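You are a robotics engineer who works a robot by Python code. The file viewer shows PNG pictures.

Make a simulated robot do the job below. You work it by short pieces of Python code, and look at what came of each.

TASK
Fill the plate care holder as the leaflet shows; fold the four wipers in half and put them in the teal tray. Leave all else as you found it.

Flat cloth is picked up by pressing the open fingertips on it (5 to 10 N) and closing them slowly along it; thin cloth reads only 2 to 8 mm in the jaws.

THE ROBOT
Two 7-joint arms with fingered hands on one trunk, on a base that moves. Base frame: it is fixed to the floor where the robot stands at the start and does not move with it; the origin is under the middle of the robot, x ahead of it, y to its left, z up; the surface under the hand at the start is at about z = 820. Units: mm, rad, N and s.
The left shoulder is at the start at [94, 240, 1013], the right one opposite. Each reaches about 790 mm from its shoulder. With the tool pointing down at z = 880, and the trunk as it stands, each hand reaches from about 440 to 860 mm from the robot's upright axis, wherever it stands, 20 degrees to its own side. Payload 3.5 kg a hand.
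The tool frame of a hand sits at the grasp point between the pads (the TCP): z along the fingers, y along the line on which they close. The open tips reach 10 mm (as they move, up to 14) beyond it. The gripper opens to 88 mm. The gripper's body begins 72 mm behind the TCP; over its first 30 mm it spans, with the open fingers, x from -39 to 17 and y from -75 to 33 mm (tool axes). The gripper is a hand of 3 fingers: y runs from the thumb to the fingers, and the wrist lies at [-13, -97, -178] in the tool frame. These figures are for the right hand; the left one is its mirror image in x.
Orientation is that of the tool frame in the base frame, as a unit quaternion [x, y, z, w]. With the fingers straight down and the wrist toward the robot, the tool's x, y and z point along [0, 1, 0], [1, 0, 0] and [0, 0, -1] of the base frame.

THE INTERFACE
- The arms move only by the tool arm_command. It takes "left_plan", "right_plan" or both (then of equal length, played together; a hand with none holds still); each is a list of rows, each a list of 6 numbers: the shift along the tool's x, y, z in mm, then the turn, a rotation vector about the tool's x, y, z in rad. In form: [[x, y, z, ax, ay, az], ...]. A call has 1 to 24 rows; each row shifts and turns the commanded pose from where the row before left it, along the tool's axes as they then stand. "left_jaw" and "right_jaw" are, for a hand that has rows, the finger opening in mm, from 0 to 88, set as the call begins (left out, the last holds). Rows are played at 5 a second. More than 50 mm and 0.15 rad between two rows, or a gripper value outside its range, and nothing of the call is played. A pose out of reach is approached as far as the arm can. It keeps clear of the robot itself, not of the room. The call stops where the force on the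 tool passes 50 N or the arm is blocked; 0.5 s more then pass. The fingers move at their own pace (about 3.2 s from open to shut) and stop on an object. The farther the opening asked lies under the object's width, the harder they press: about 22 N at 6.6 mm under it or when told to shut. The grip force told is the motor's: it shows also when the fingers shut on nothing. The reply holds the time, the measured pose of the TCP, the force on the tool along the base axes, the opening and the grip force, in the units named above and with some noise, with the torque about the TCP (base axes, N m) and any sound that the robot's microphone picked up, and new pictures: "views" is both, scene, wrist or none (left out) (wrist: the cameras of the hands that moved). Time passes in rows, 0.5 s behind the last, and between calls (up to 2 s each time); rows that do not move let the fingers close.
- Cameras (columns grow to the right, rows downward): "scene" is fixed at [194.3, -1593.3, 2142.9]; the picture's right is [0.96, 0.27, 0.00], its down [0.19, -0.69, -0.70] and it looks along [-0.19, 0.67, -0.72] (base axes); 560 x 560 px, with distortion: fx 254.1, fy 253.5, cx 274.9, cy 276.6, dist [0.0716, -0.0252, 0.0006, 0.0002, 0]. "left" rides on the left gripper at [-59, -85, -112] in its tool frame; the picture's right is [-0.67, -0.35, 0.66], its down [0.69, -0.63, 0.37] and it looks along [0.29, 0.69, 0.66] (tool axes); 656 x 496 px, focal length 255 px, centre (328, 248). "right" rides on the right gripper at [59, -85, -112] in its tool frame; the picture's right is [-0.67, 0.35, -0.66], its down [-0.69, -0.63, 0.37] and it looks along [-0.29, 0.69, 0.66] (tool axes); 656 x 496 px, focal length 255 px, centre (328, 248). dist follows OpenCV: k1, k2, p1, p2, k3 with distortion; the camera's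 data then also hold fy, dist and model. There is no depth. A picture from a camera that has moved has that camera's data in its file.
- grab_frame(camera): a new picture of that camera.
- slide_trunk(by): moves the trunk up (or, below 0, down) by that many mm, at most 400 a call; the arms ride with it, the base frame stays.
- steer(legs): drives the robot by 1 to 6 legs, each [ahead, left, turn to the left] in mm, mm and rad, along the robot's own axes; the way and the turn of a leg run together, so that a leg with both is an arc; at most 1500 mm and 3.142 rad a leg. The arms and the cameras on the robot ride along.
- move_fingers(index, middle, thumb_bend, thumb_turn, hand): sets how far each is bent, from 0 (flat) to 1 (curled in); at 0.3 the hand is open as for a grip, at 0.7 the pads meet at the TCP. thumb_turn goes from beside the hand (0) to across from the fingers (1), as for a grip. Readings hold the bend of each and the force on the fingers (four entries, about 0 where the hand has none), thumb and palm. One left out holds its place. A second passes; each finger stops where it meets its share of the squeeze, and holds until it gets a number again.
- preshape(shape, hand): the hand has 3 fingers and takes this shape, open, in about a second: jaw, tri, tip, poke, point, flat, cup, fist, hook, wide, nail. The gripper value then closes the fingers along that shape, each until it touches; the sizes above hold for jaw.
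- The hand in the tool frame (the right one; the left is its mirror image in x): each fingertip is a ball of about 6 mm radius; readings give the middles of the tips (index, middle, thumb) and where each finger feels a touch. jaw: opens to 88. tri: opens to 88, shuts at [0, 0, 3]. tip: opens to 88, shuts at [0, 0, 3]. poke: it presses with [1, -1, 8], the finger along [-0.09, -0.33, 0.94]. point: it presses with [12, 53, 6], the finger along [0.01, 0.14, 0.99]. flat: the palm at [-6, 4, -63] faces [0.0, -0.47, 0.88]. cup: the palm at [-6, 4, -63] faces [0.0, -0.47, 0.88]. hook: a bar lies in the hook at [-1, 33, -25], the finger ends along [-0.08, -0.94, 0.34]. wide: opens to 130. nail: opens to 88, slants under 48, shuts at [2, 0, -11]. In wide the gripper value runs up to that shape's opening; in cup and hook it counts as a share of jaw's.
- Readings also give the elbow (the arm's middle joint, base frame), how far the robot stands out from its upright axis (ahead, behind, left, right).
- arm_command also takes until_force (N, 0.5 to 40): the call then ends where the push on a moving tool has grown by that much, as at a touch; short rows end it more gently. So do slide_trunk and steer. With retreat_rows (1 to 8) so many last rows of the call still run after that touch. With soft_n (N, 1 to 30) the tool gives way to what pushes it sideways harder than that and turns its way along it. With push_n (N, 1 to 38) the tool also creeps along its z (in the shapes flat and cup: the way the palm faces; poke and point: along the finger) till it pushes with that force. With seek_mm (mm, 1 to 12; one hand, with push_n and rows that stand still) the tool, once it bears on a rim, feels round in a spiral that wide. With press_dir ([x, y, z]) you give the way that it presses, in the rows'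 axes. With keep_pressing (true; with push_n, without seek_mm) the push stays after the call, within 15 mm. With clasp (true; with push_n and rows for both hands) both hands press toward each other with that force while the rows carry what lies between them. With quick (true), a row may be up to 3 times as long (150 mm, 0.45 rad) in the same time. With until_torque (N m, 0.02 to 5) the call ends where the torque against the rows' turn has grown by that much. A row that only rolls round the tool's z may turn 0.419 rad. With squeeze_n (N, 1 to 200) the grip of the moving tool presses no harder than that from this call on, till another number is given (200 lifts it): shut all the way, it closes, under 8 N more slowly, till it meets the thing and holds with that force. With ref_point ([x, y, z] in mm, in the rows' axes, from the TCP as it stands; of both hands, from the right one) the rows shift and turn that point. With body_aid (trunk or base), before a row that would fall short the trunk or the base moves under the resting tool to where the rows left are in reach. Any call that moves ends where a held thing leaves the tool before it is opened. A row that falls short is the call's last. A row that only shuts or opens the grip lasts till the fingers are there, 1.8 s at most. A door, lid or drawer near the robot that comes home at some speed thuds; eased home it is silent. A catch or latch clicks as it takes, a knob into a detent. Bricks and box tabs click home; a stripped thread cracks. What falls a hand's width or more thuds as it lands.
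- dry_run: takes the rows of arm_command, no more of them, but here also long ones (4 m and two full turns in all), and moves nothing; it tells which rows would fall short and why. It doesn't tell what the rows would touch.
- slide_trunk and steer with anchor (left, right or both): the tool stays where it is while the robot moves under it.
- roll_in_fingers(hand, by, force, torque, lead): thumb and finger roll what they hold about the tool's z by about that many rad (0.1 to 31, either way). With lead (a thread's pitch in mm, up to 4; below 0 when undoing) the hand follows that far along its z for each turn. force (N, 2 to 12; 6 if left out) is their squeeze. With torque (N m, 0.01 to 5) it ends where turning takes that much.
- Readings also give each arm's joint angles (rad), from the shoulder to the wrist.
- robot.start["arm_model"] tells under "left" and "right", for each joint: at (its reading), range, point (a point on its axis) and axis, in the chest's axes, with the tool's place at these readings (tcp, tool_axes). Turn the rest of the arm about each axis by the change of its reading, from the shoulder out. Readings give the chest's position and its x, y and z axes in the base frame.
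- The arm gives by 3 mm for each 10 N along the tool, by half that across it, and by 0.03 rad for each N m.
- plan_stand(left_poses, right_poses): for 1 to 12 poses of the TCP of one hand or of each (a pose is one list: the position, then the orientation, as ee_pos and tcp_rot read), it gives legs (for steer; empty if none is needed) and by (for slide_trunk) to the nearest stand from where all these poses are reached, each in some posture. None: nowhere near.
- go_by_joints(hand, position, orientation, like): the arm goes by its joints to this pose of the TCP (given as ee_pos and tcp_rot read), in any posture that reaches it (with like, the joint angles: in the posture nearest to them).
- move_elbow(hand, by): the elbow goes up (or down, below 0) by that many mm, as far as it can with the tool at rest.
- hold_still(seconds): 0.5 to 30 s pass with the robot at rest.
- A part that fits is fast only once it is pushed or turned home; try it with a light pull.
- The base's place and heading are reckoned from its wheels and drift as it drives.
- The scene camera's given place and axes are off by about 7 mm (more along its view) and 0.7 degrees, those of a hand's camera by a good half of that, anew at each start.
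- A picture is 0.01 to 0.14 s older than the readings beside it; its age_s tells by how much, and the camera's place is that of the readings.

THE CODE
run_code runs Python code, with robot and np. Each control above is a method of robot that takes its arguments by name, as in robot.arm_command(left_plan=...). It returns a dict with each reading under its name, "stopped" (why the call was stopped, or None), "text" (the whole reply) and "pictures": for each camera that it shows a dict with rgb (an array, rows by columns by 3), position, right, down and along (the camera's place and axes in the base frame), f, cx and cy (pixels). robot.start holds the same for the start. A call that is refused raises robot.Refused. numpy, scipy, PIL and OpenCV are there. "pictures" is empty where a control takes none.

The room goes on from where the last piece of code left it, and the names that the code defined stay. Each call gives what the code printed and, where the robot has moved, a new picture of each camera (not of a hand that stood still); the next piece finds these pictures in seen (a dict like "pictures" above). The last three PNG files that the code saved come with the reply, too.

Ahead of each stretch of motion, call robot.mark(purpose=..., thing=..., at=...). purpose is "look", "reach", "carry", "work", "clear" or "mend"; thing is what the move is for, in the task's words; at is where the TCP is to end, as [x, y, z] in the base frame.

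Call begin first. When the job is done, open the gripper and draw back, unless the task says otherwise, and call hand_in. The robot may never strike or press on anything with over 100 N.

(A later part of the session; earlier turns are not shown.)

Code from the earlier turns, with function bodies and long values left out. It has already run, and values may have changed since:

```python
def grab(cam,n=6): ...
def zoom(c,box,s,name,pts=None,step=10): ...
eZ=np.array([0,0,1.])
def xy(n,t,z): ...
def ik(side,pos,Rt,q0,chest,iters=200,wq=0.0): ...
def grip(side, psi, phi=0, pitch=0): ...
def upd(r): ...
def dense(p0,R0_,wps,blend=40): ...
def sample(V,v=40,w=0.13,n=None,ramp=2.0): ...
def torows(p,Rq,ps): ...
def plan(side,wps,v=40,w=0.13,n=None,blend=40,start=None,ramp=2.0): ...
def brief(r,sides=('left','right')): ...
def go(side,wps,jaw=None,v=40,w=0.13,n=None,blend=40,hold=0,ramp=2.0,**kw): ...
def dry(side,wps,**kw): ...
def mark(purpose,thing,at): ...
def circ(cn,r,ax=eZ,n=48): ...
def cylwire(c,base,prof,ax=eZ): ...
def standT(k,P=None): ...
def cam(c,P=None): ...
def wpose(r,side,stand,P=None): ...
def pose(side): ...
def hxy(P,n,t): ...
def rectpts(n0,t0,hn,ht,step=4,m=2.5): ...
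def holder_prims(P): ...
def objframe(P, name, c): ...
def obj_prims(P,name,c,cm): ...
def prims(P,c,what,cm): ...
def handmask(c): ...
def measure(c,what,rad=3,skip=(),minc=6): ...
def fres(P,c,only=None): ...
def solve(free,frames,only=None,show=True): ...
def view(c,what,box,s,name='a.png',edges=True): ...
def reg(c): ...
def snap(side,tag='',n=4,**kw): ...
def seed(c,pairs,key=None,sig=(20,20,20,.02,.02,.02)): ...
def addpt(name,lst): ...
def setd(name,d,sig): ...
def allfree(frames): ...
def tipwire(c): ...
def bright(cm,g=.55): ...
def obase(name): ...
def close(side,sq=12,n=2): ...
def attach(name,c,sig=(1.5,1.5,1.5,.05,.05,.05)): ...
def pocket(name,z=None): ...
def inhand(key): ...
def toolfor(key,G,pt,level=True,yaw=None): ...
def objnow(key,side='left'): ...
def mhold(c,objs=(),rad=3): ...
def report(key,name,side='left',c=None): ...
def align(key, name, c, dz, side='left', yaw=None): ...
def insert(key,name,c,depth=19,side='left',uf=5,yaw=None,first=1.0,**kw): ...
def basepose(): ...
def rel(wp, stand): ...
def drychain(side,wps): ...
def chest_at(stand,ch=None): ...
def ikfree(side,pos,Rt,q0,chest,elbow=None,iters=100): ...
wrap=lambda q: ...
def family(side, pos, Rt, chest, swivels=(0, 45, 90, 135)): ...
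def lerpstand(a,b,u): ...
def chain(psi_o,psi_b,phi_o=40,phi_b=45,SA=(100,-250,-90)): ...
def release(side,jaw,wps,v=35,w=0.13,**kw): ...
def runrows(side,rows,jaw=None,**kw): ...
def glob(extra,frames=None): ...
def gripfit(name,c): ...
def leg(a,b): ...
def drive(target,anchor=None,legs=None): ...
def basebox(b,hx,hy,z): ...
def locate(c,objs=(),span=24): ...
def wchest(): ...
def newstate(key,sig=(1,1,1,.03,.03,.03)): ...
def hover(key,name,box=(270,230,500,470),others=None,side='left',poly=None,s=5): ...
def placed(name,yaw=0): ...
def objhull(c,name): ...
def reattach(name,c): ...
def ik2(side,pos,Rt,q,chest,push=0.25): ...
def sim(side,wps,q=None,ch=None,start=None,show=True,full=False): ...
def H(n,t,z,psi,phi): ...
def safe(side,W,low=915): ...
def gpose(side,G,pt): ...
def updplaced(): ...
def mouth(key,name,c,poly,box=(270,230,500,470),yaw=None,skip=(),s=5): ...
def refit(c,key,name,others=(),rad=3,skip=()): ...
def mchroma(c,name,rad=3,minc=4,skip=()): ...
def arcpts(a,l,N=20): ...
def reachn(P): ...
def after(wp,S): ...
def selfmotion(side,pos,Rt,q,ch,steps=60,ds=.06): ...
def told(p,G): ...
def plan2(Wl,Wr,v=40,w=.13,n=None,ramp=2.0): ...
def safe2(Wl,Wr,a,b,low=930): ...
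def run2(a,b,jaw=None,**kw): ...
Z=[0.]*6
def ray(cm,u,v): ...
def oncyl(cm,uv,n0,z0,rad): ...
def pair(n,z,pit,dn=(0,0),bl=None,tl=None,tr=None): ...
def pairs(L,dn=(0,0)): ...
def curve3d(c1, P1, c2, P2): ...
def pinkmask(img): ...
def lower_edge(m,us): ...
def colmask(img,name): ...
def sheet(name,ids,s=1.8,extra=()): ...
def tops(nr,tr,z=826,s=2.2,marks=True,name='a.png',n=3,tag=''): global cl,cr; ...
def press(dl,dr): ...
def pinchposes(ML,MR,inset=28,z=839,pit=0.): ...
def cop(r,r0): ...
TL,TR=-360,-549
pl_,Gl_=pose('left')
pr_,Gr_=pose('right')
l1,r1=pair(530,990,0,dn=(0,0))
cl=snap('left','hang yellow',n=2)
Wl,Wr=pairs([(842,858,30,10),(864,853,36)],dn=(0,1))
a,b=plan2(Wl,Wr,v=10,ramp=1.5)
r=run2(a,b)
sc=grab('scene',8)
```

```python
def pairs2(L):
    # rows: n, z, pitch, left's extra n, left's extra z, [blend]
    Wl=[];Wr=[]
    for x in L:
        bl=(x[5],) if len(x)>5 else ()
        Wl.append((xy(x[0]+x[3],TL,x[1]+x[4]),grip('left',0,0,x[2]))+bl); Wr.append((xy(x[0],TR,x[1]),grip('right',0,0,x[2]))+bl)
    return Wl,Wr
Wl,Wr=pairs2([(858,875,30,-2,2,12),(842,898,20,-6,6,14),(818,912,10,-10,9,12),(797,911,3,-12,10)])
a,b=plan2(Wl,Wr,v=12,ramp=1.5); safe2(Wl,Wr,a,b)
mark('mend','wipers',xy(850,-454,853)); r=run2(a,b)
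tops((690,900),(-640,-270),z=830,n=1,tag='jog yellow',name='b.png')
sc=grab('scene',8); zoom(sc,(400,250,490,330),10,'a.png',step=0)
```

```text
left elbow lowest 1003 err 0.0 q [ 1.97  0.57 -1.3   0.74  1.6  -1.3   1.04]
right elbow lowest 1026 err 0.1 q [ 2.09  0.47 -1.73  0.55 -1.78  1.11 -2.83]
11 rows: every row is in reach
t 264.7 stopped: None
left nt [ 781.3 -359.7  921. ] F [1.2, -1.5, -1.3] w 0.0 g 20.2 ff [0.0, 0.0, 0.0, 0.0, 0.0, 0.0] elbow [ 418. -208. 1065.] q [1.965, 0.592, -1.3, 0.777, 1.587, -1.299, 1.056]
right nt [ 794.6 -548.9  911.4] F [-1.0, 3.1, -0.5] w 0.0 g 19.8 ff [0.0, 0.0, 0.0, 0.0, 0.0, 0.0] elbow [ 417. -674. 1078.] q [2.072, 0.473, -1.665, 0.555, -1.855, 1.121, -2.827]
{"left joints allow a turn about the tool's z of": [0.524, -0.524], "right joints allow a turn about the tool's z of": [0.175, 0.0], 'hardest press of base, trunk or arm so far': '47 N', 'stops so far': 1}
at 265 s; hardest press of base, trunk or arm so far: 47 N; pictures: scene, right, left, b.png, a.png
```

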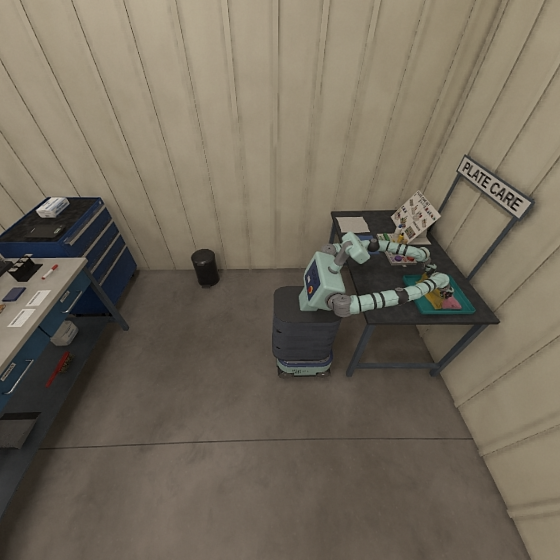

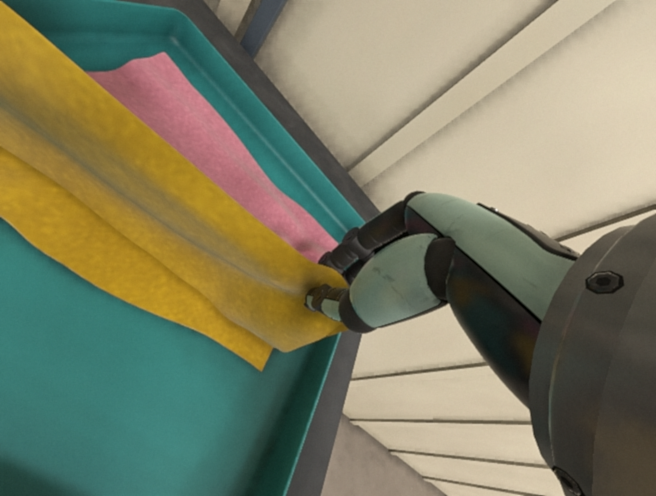

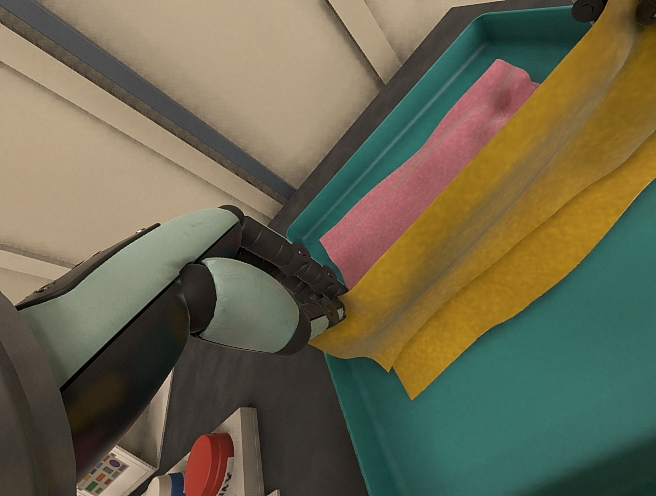

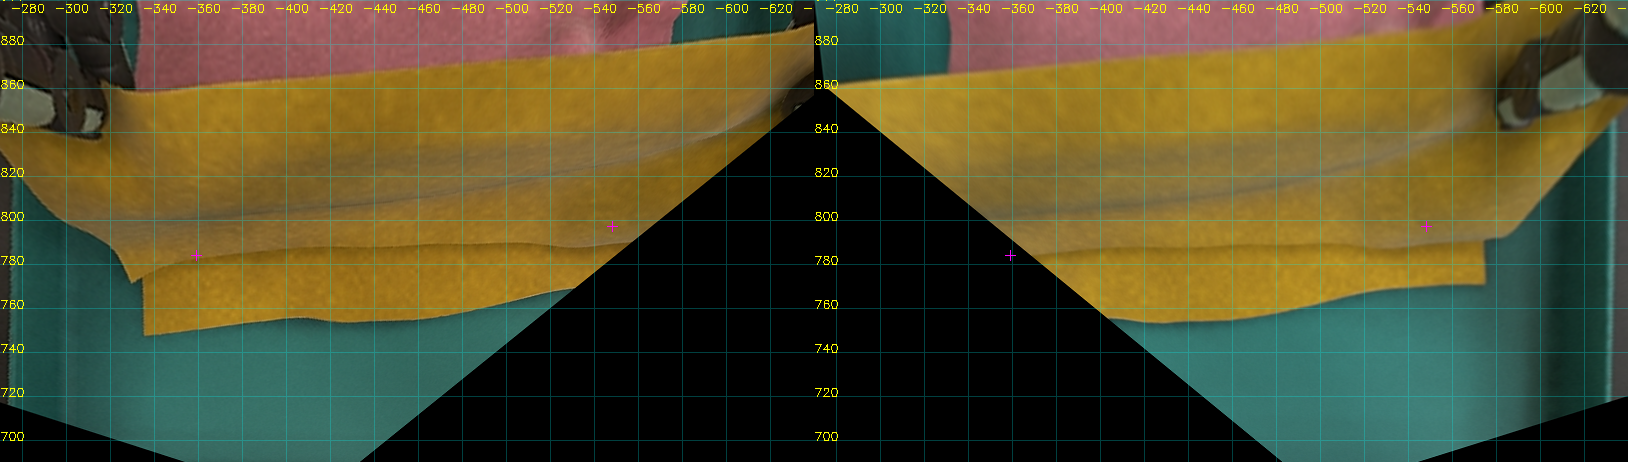

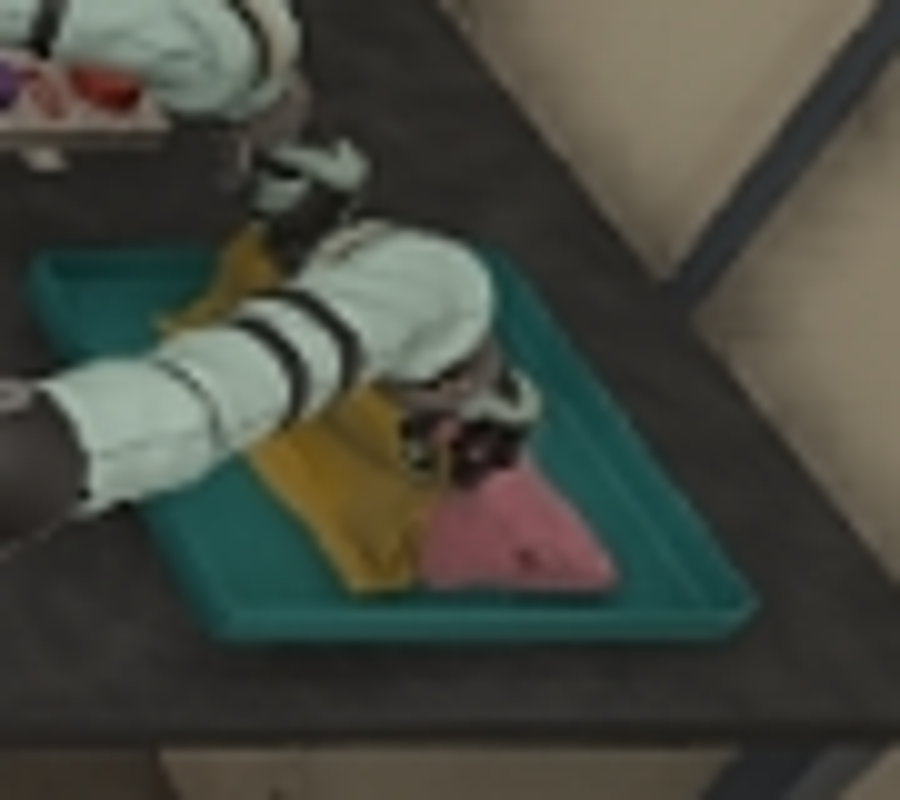

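```python
Wl,Wr=pairs2([(790,916,3,-13,10,4),(773,914,3,-14,10)])
a,b=plan2(Wl,Wr,v=8,ramp=1); safe2(Wl,Wr,a,b)
r=run2(a,b)
tops((690,900),(-640,-270),z=830,n=1,tag='jog yellow',name='b.png')
sc=grab('scene',8); zoom(sc,(400,250,490,330),10,'a.png',step=0)
```

```text
left elbow lowest 1065 err 0.0 q [ 1.96  0.69 -1.32  1.    1.59 -1.36  1.21]
right elbow lowest 1081 err 0.0 q [ 2.12  0.61 -1.72  0.86 -1.91  1.12 -2.64]
5 rows: every row is in reach
t 266.6 stopped: None
left nt [ 755.2 -360.9  923.4] F [1.4, -1.6, -1.0] w 0.0 g 20.1 ff [0.0, 0.0, 0.0, 0.1, 0.0, 0.0] elbow [ 413. -178. 1070.] q [1.958, 0.695, -1.311, 1.005, 1.585, -1.365, 1.21]
right nt [ 768.8 -549.9  913.2] F [-0.8, 2.0, -0.2] w 0.0 g 20.3 ff [0.0, 0.0, 0.0, 0.0, 0.0, 0.0] elbow [ 412. -712. 1100.] q [2.115, 0.613, -1.712, 0.862, -1.927, 1.133, -2.637]
{"left joints allow a turn about the tool's z of": [0.873, -0.698], "right joints allow a turn about the tool's z of": [0.524, -0.175], 'hardest press of base, trunk or arm so far': '47 N', 'stops so far': 1}
at 267 s; hardest press of base, trunk or arm so far: 47 N; pictures: scene, right, left, b.png, a.png
```

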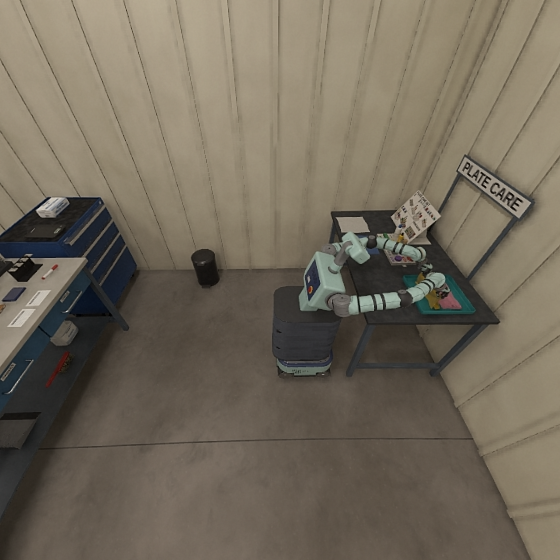

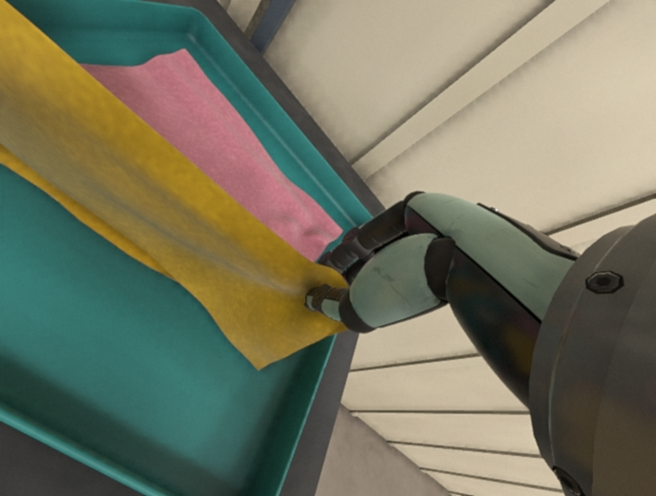

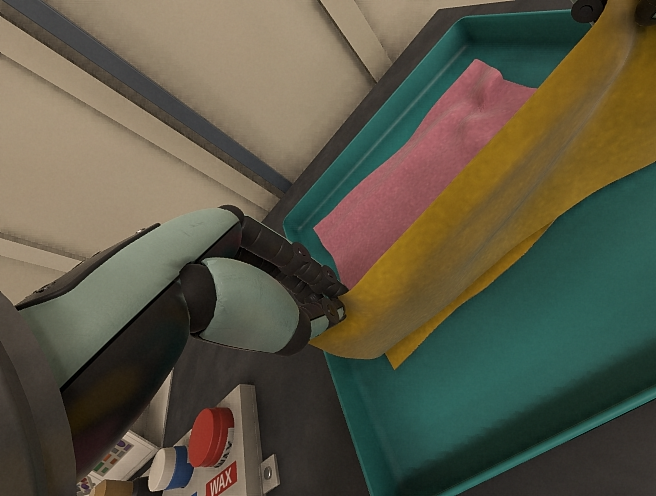

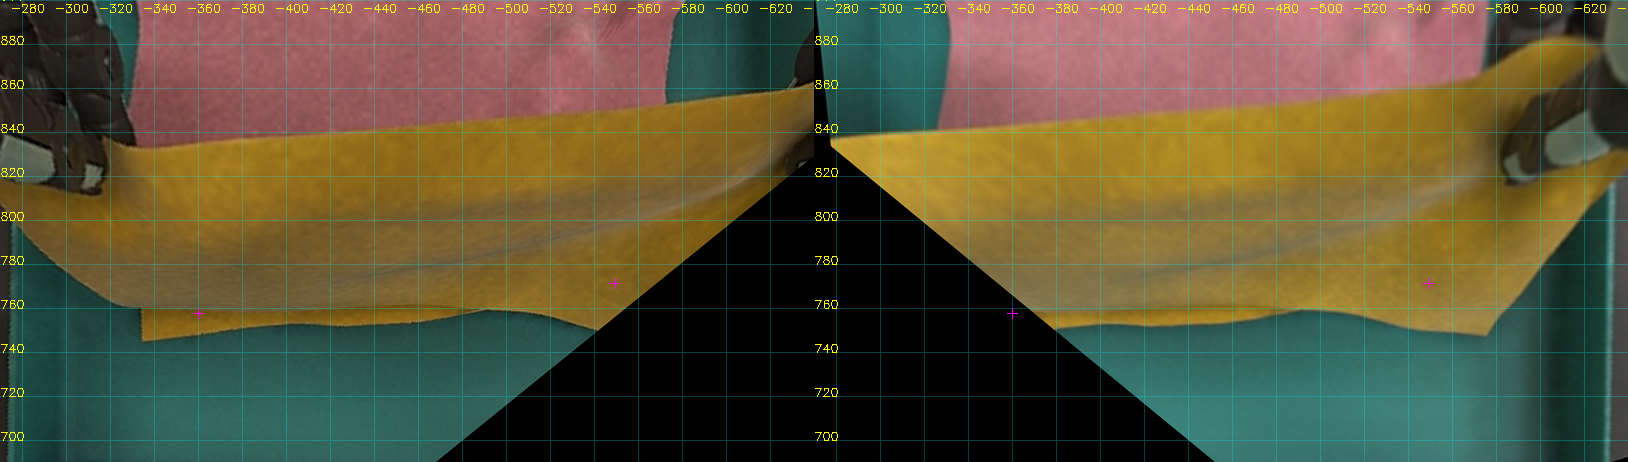

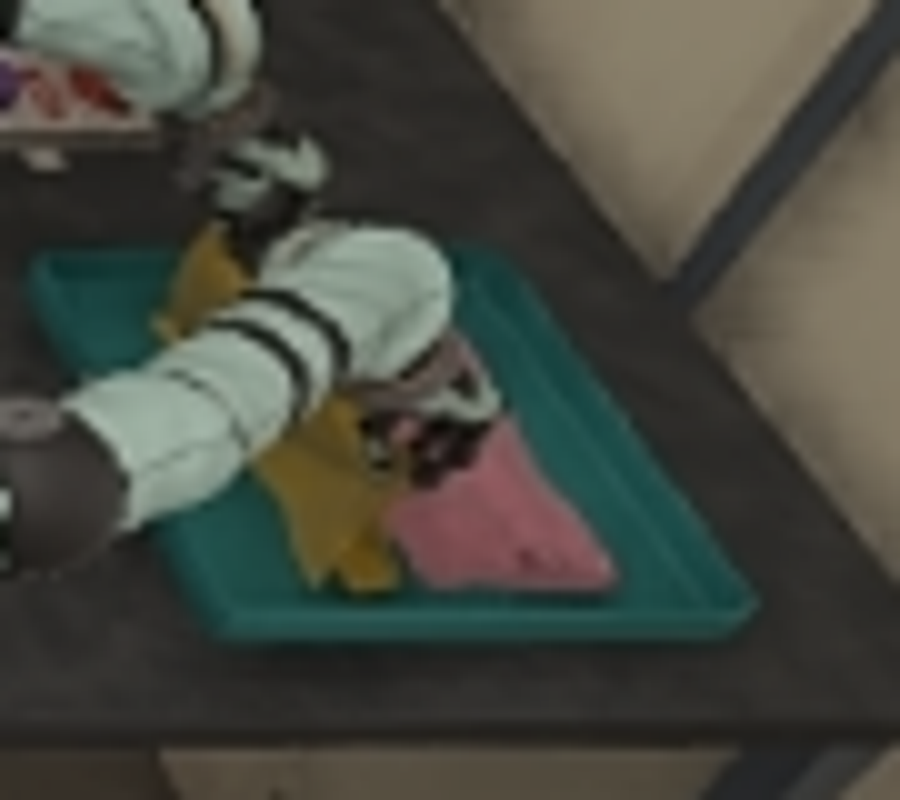

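```python
Wl,Wr=pairs2([(780,915,3,-21,20)])
a,b=plan2(Wl,Wr,n=3,ramp=1); safe2(Wl,Wr,a,b)
r=run2(a,b)
tops((690,900),(-640,-270),z=830,n=1,tag='jog yellow',name='b.png')
zoom(cam(cl),(290,200,600,420),4,'a.png',step=0)
```

```text
left elbow lowest 1072 err 0.0 q [ 1.97  0.69 -1.3   0.98  1.61 -1.38  1.2 ]
right elbow lowest 1093 err 0.0 q [ 2.1   0.58 -1.7   0.78 -1.9   1.13 -2.69]
3 rows: every row is in reach
t 268.2 stopped: None
left nt [ 756.1 -360.3  935.4] F [2.3, -2.3, -2.2] w 0.0 g 19.9 ff [0.0, 0.0, 0.1, 0.1, 0.0, 0.0] elbow [ 413. -181. 1075.] q [1.974, 0.689, -1.3, 0.983, 1.604, -1.388, 1.192]
right nt [ 777.1 -549.1  915.3] F [-1.5, 1.8, 0.1] w 0.0 g 19.9 ff [0.1, 0.0, 0.1, 0.0, 0.0, 0.0] elbow [ 413. -704. 1095.] q [2.105, 0.581, -1.698, 0.787, -1.906, 1.124, -2.683]
{"left joints allow a turn about the tool's z of": [0.873, -0.698], "right joints allow a turn about the tool's z of": [0.524, -0.175], 'hardest press of base, trunk or arm so far': '47 N', 'stops so far': 1}
at 268 s; hardest press of base, trunk or arm so far: 47 N; pictures: scene, right, left, b.png, a.png
```

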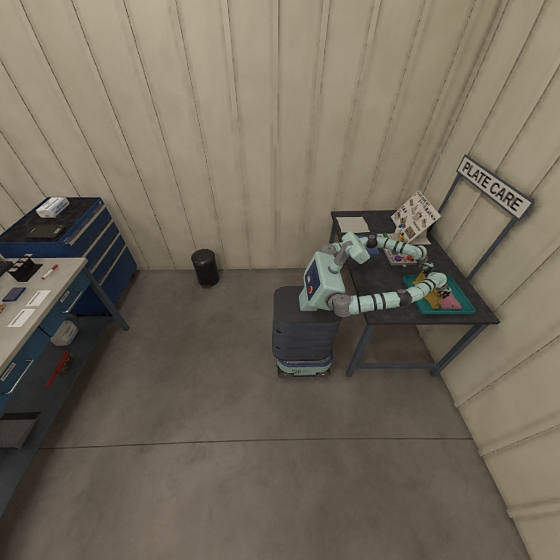

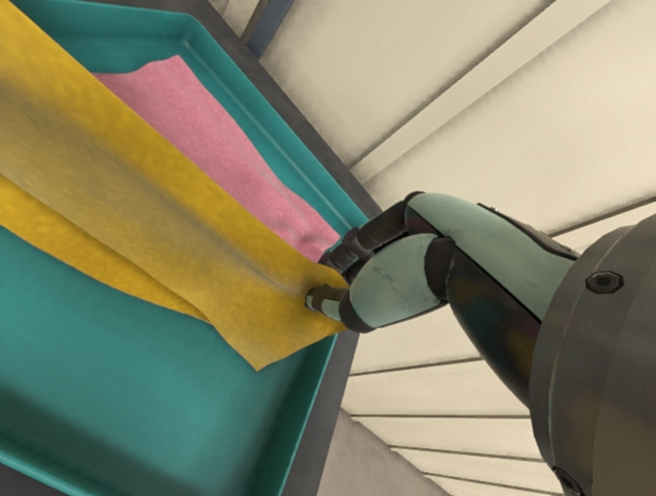

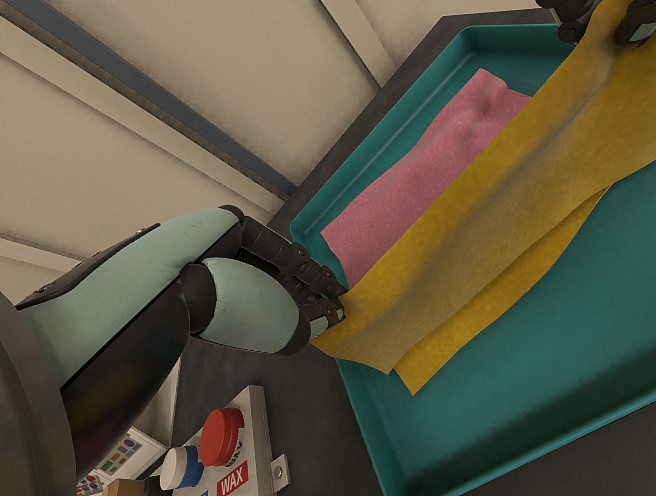

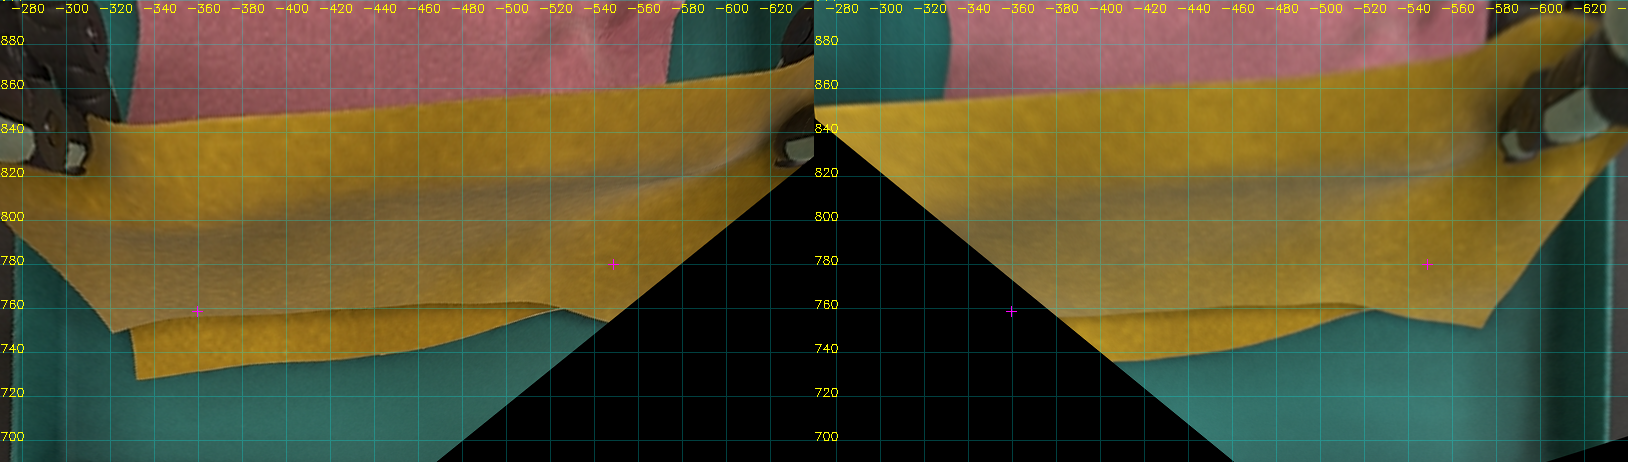

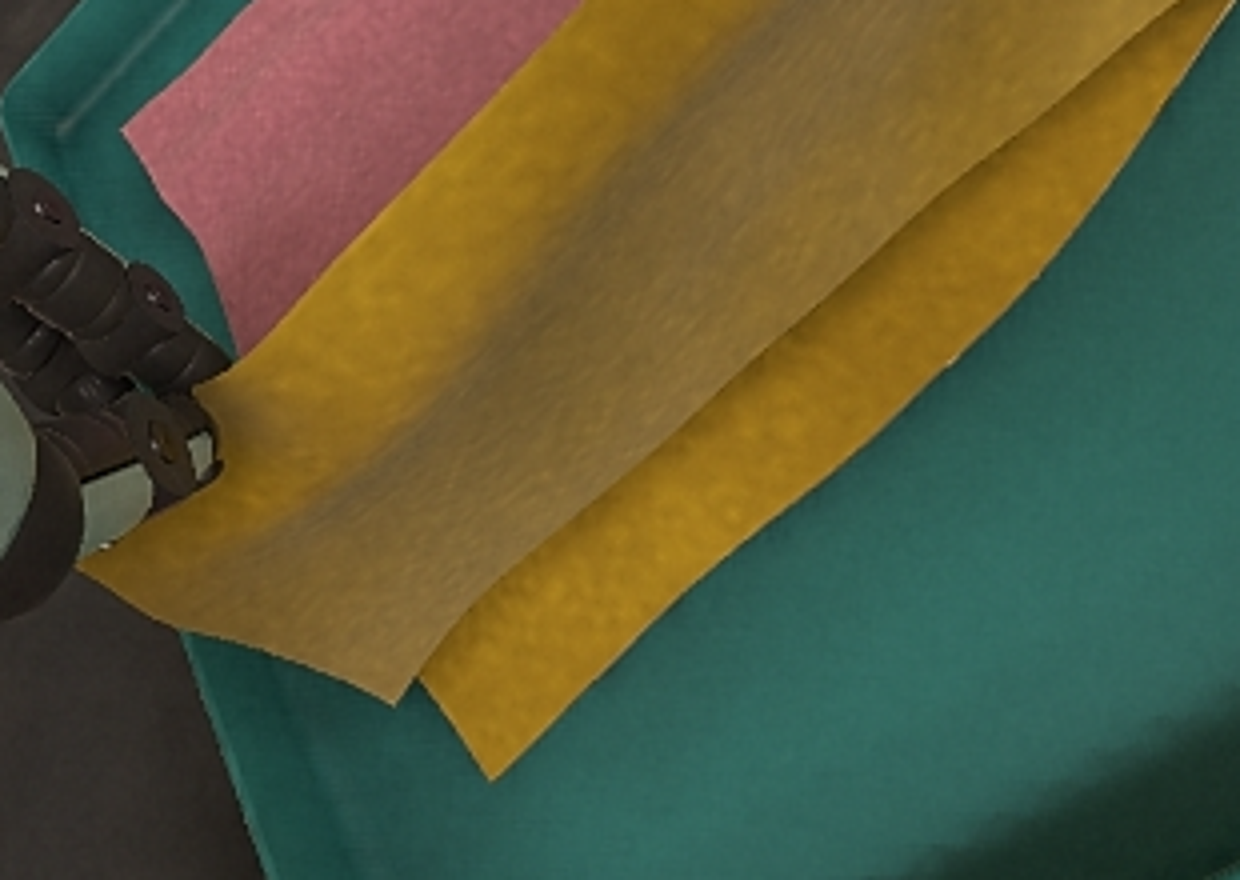

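```python
def pairs3(L):
    # rows: left n, z, right n, z, pitch, [blend]
    Wl=[];Wr=[]
    for x in L:
        bl=(x[5],) if len(x)>5 else ()
        Wl.append((xy(x[0],TL,x[1]),grip('left',0,0,x[4]))+bl); Wr.append((xy(x[2],TR,x[3]),grip('right',0,0,x[4]))+bl)
    return Wl,Wr
Wl,Wr=pairs3([(748,930,779,913,3,3),(750,918,782,906,3,6),(775,895,803,888,6,10),(800,872,826,868,11,10),(816,854,841,854,15)])
a,b=plan2(Wl,Wr,v=9,ramp=1); safe2(Wl,Wr,a,b)
mark('carry','wipers',xy(828,-454,854)); r=run2(a,b)
tops((690,940),(-640,-270),z=830,n=1,tag='down yellow',name='b.png')
sc=grab('scene',8); zoom(sc,(400,250,490,330),10,'a.png',step=0)
```

```text
left elbow lowest 1020 err 0.0 q [ 1.83  0.57 -1.38  0.83  1.21 -0.97  1.19]
right elbow lowest 1022 err 0.2 q [ 1.93  0.36 -1.66  0.39 -1.95  0.78 -2.65]
14 rows: every row is in reach
t 272.4 stopped: None
left nt [ 813.6 -361.1  852.9] F [1.9, -2.6, -0.6] w 0.0 g 20.3 ff [0.1, 0.1, 0.0, 0.0, 0.1, 0.0] elbow [ 421. -204. 1023.] q [1.845, 0.571, -1.393, 0.813, 1.236, -0.962, 1.182]
right nt [ 839.2 -549.9  852.2] F [-2.6, 1.9, -0.1] w 0.0 g 19.9 ff [0.1, 0.0, 0.1, 0.1, 0.0, 0.1] elbow [ 417. -637. 1018.] q [1.934, 0.298, -1.73, 0.267, -1.787, 0.764, -2.749]
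{"left joints allow a turn about the tool's z of": [0.524, -0.524], "right joints allow a turn about the tool's z of": [0.0, 0.0], 'hardest press of base, trunk or arm so far': '47 N', 'stops so far': 1}
at 272 s; hardest press of base, trunk or arm so far: 47 N; pictures: scene, right, left, b.png, a.png
```

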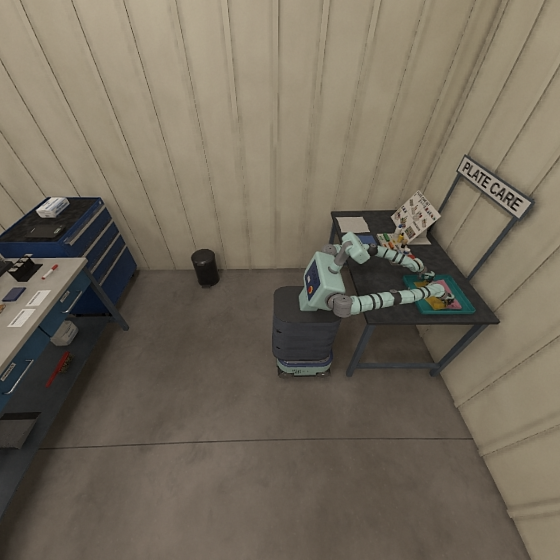

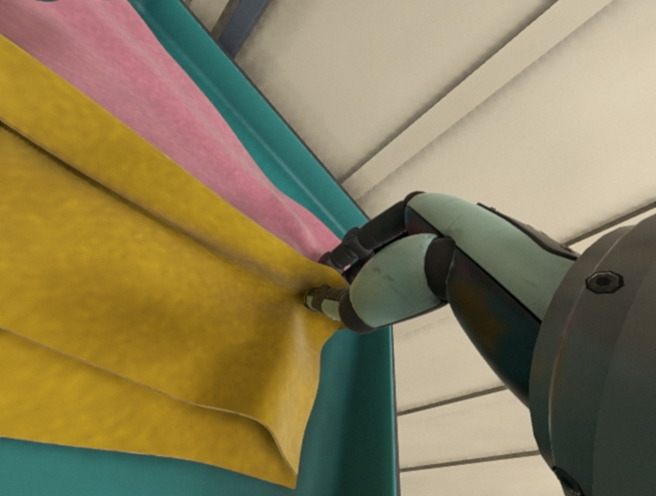

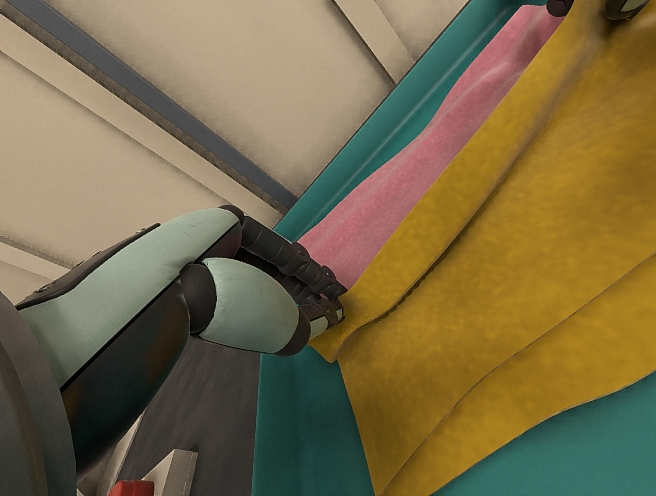

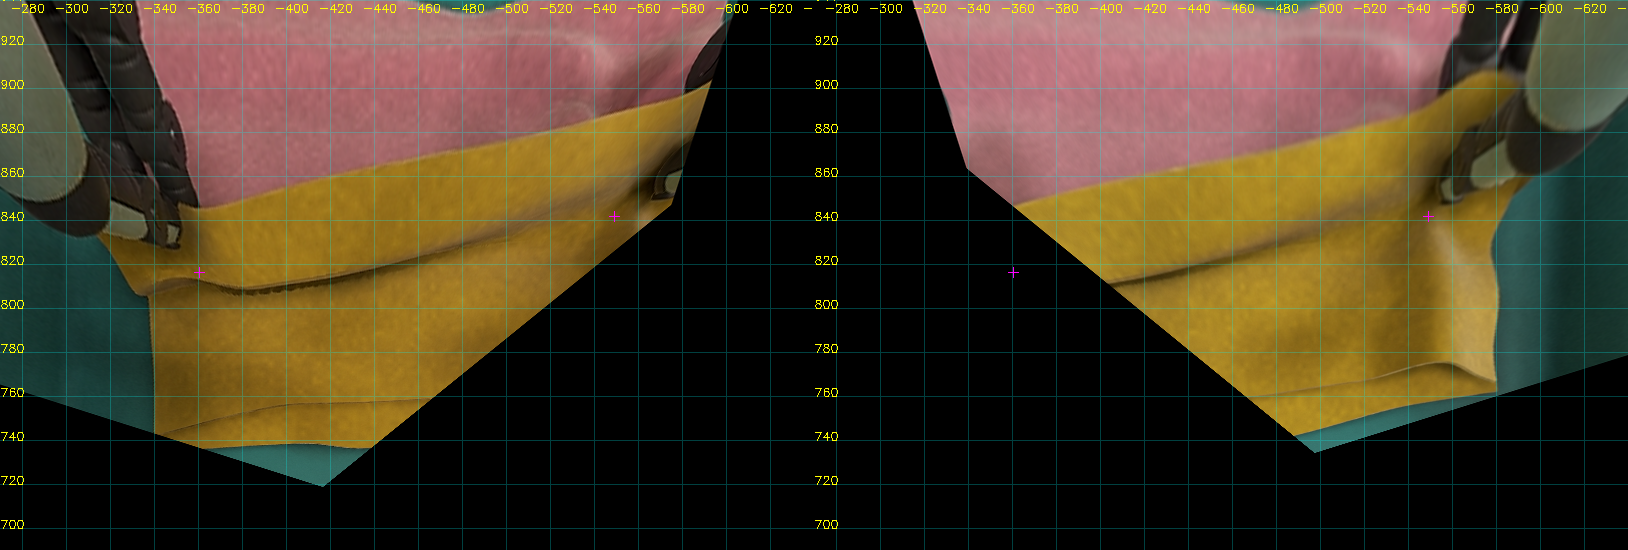

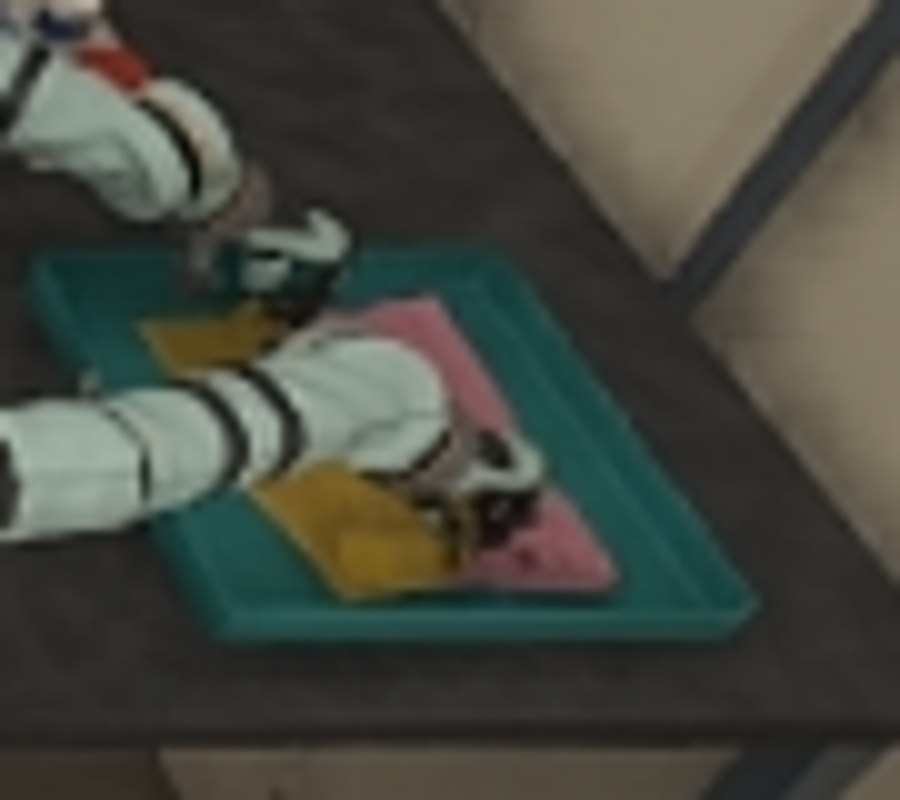

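```python
mark('clear','wipers',xy(780,-454,935))
r=run2([Z],[Z],jaw=44)
tops((690,940),(-640,-270),z=830,n=1,tag='open yellow',name='b.png')
```

```text
t 274.1 stopped: None
left nt [ 813.6 -360.5  853.2] F [0.8, -0.2, -0.8] w 43.4 g 0.1 ff [0.0, 0.0, 0.1, 0.0, 0.1, 0.0] elbow [ 421. -203. 1023.] q [1.845, 0.571, -1.393, 0.813, 1.236, -0.962, 1.18]
right nt [ 839.4 -550.4  854.1] F [-0.7, 0.0, -0.4] w 42.7 g 0.0 ff [0.1, 0.0, 0.1, 0.0, 0.1, 0.0] elbow [ 418. -638. 1020.] q [1.937, 0.305, -1.733, 0.279, -1.791, 0.766, -2.742]
{'left_mean force': [1.07, -0.89, -0.78], 'right_mean force': [-1.23, 0.41, -0.09], "left joints allow a turn about the tool's z of": [0.524, -0.524], "right joints allow a turn about the tool's z of": [0.0, -0.175], 'hardest press of base, trunk or arm so far': '47 N', 'stops so far': 1}
at 274 s; hardest press of base, trunk or arm so far: 47 N; pictures: scene, right, left, b.png
```

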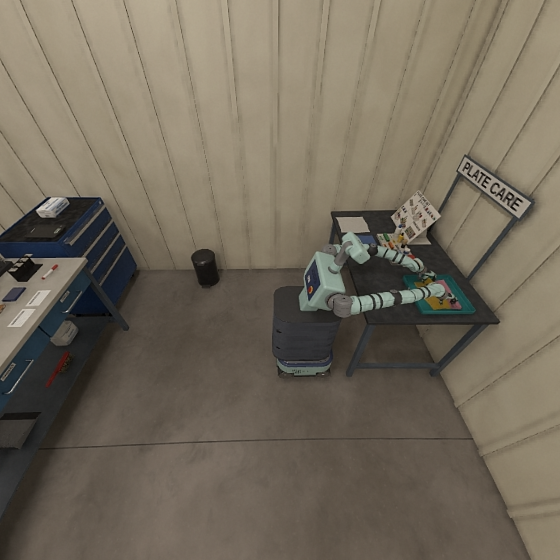

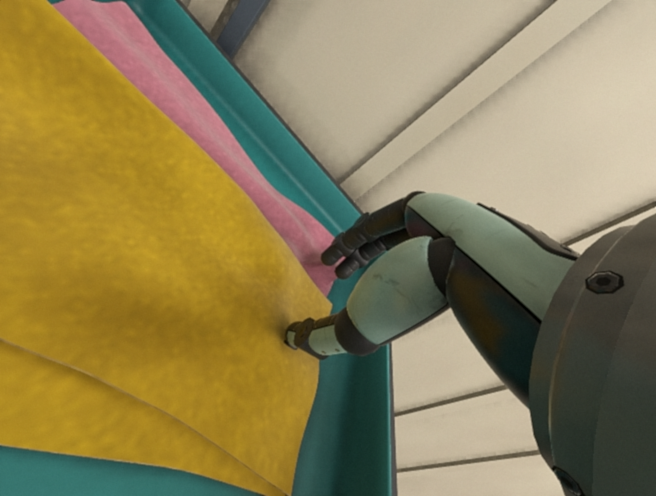

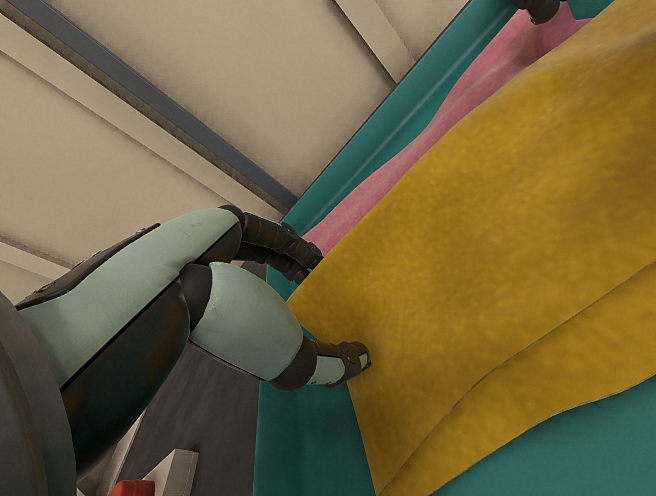

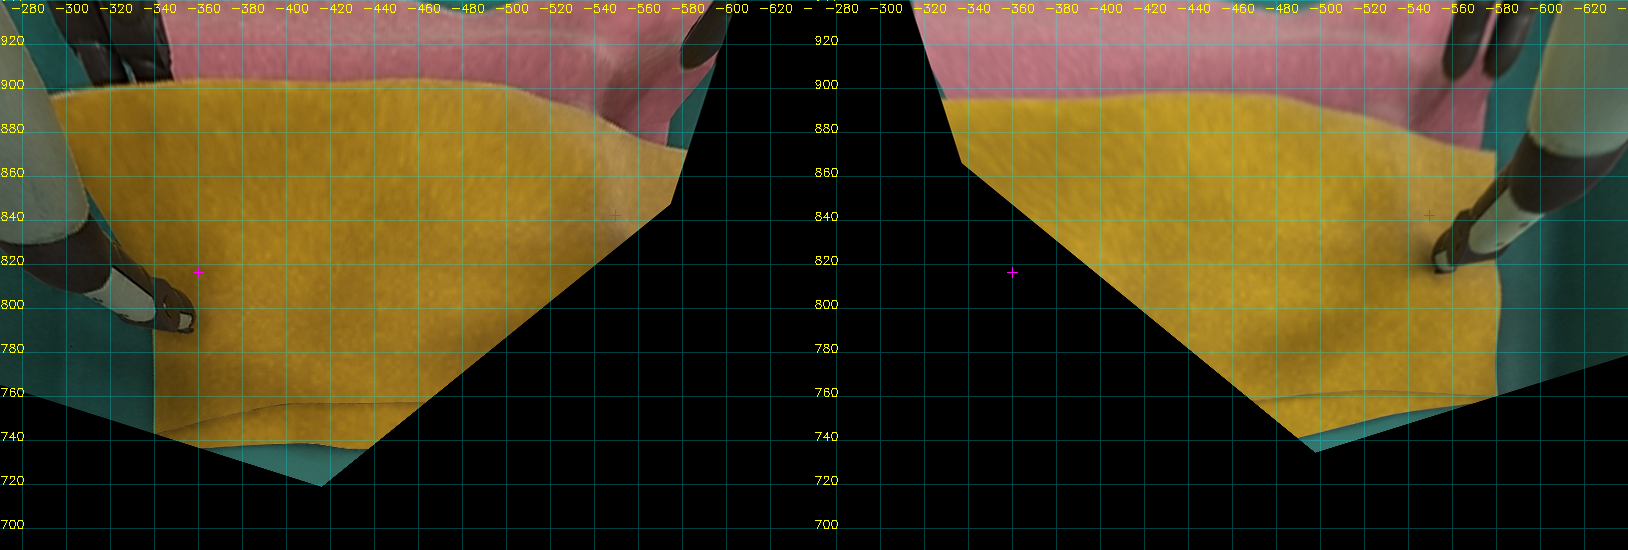

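```python
Wl,Wr=pairs3([(841,860,843,862,22,8),(843,900,843,900,22,20),(770,945,770,945,10)])
a,b=plan2(Wl,Wr,v=16,ramp=1.5); safe2(Wl,Wr,a,b)
r=run2(a,b,jaw=56)
tops((690,1000),(-640,-270),z=830,n=3,tag='laid yellow',name='b.png',marks=False)
```

```text
left elbow lowest 1015 err 0.0 q [ 1.98  0.73 -1.34  1.07  1.47 -1.28  1.26]
right elbow lowest 1033 err 0.1 q [ 2.25  0.68 -1.91  1.05 -1.9   0.97 -2.4 ]
11 rows: every row is in reach
t 277.4 stopped: None
left nt [ 766.4 -361.2  945.1] F [1.6, 0.8, -0.7] w 54.4 g 0.1 ff [0.0, 0.0, 0.0, 0.1, 0.0, 0.1] elbow [ 410. -170. 1080.] q [1.983, 0.726, -1.347, 1.07, 1.466, -1.283, 1.265]
right nt [ 764.3 -550.3  944.5] F [-0.2, -0.7, 0.0] w 58.5 g 0.0 ff [0.0, 0.1, 0.1, 0.1, 0.0, 0.0] elbow [ 397. -726. 1141.] q [2.255, 0.689, -1.909, 1.066, -1.915, 0.972, -2.375]
{"left joints allow a turn about the tool's z of": [1.047, -0.873], "right joints allow a turn about the tool's z of": [0.873, -0.349], 'hardest press of base, trunk or arm so far': '47 N', 'stops so far': 1}
at 277 s; hardest press of base, trunk or arm so far: 47 N; pictures: scene, right, left, b.png
```

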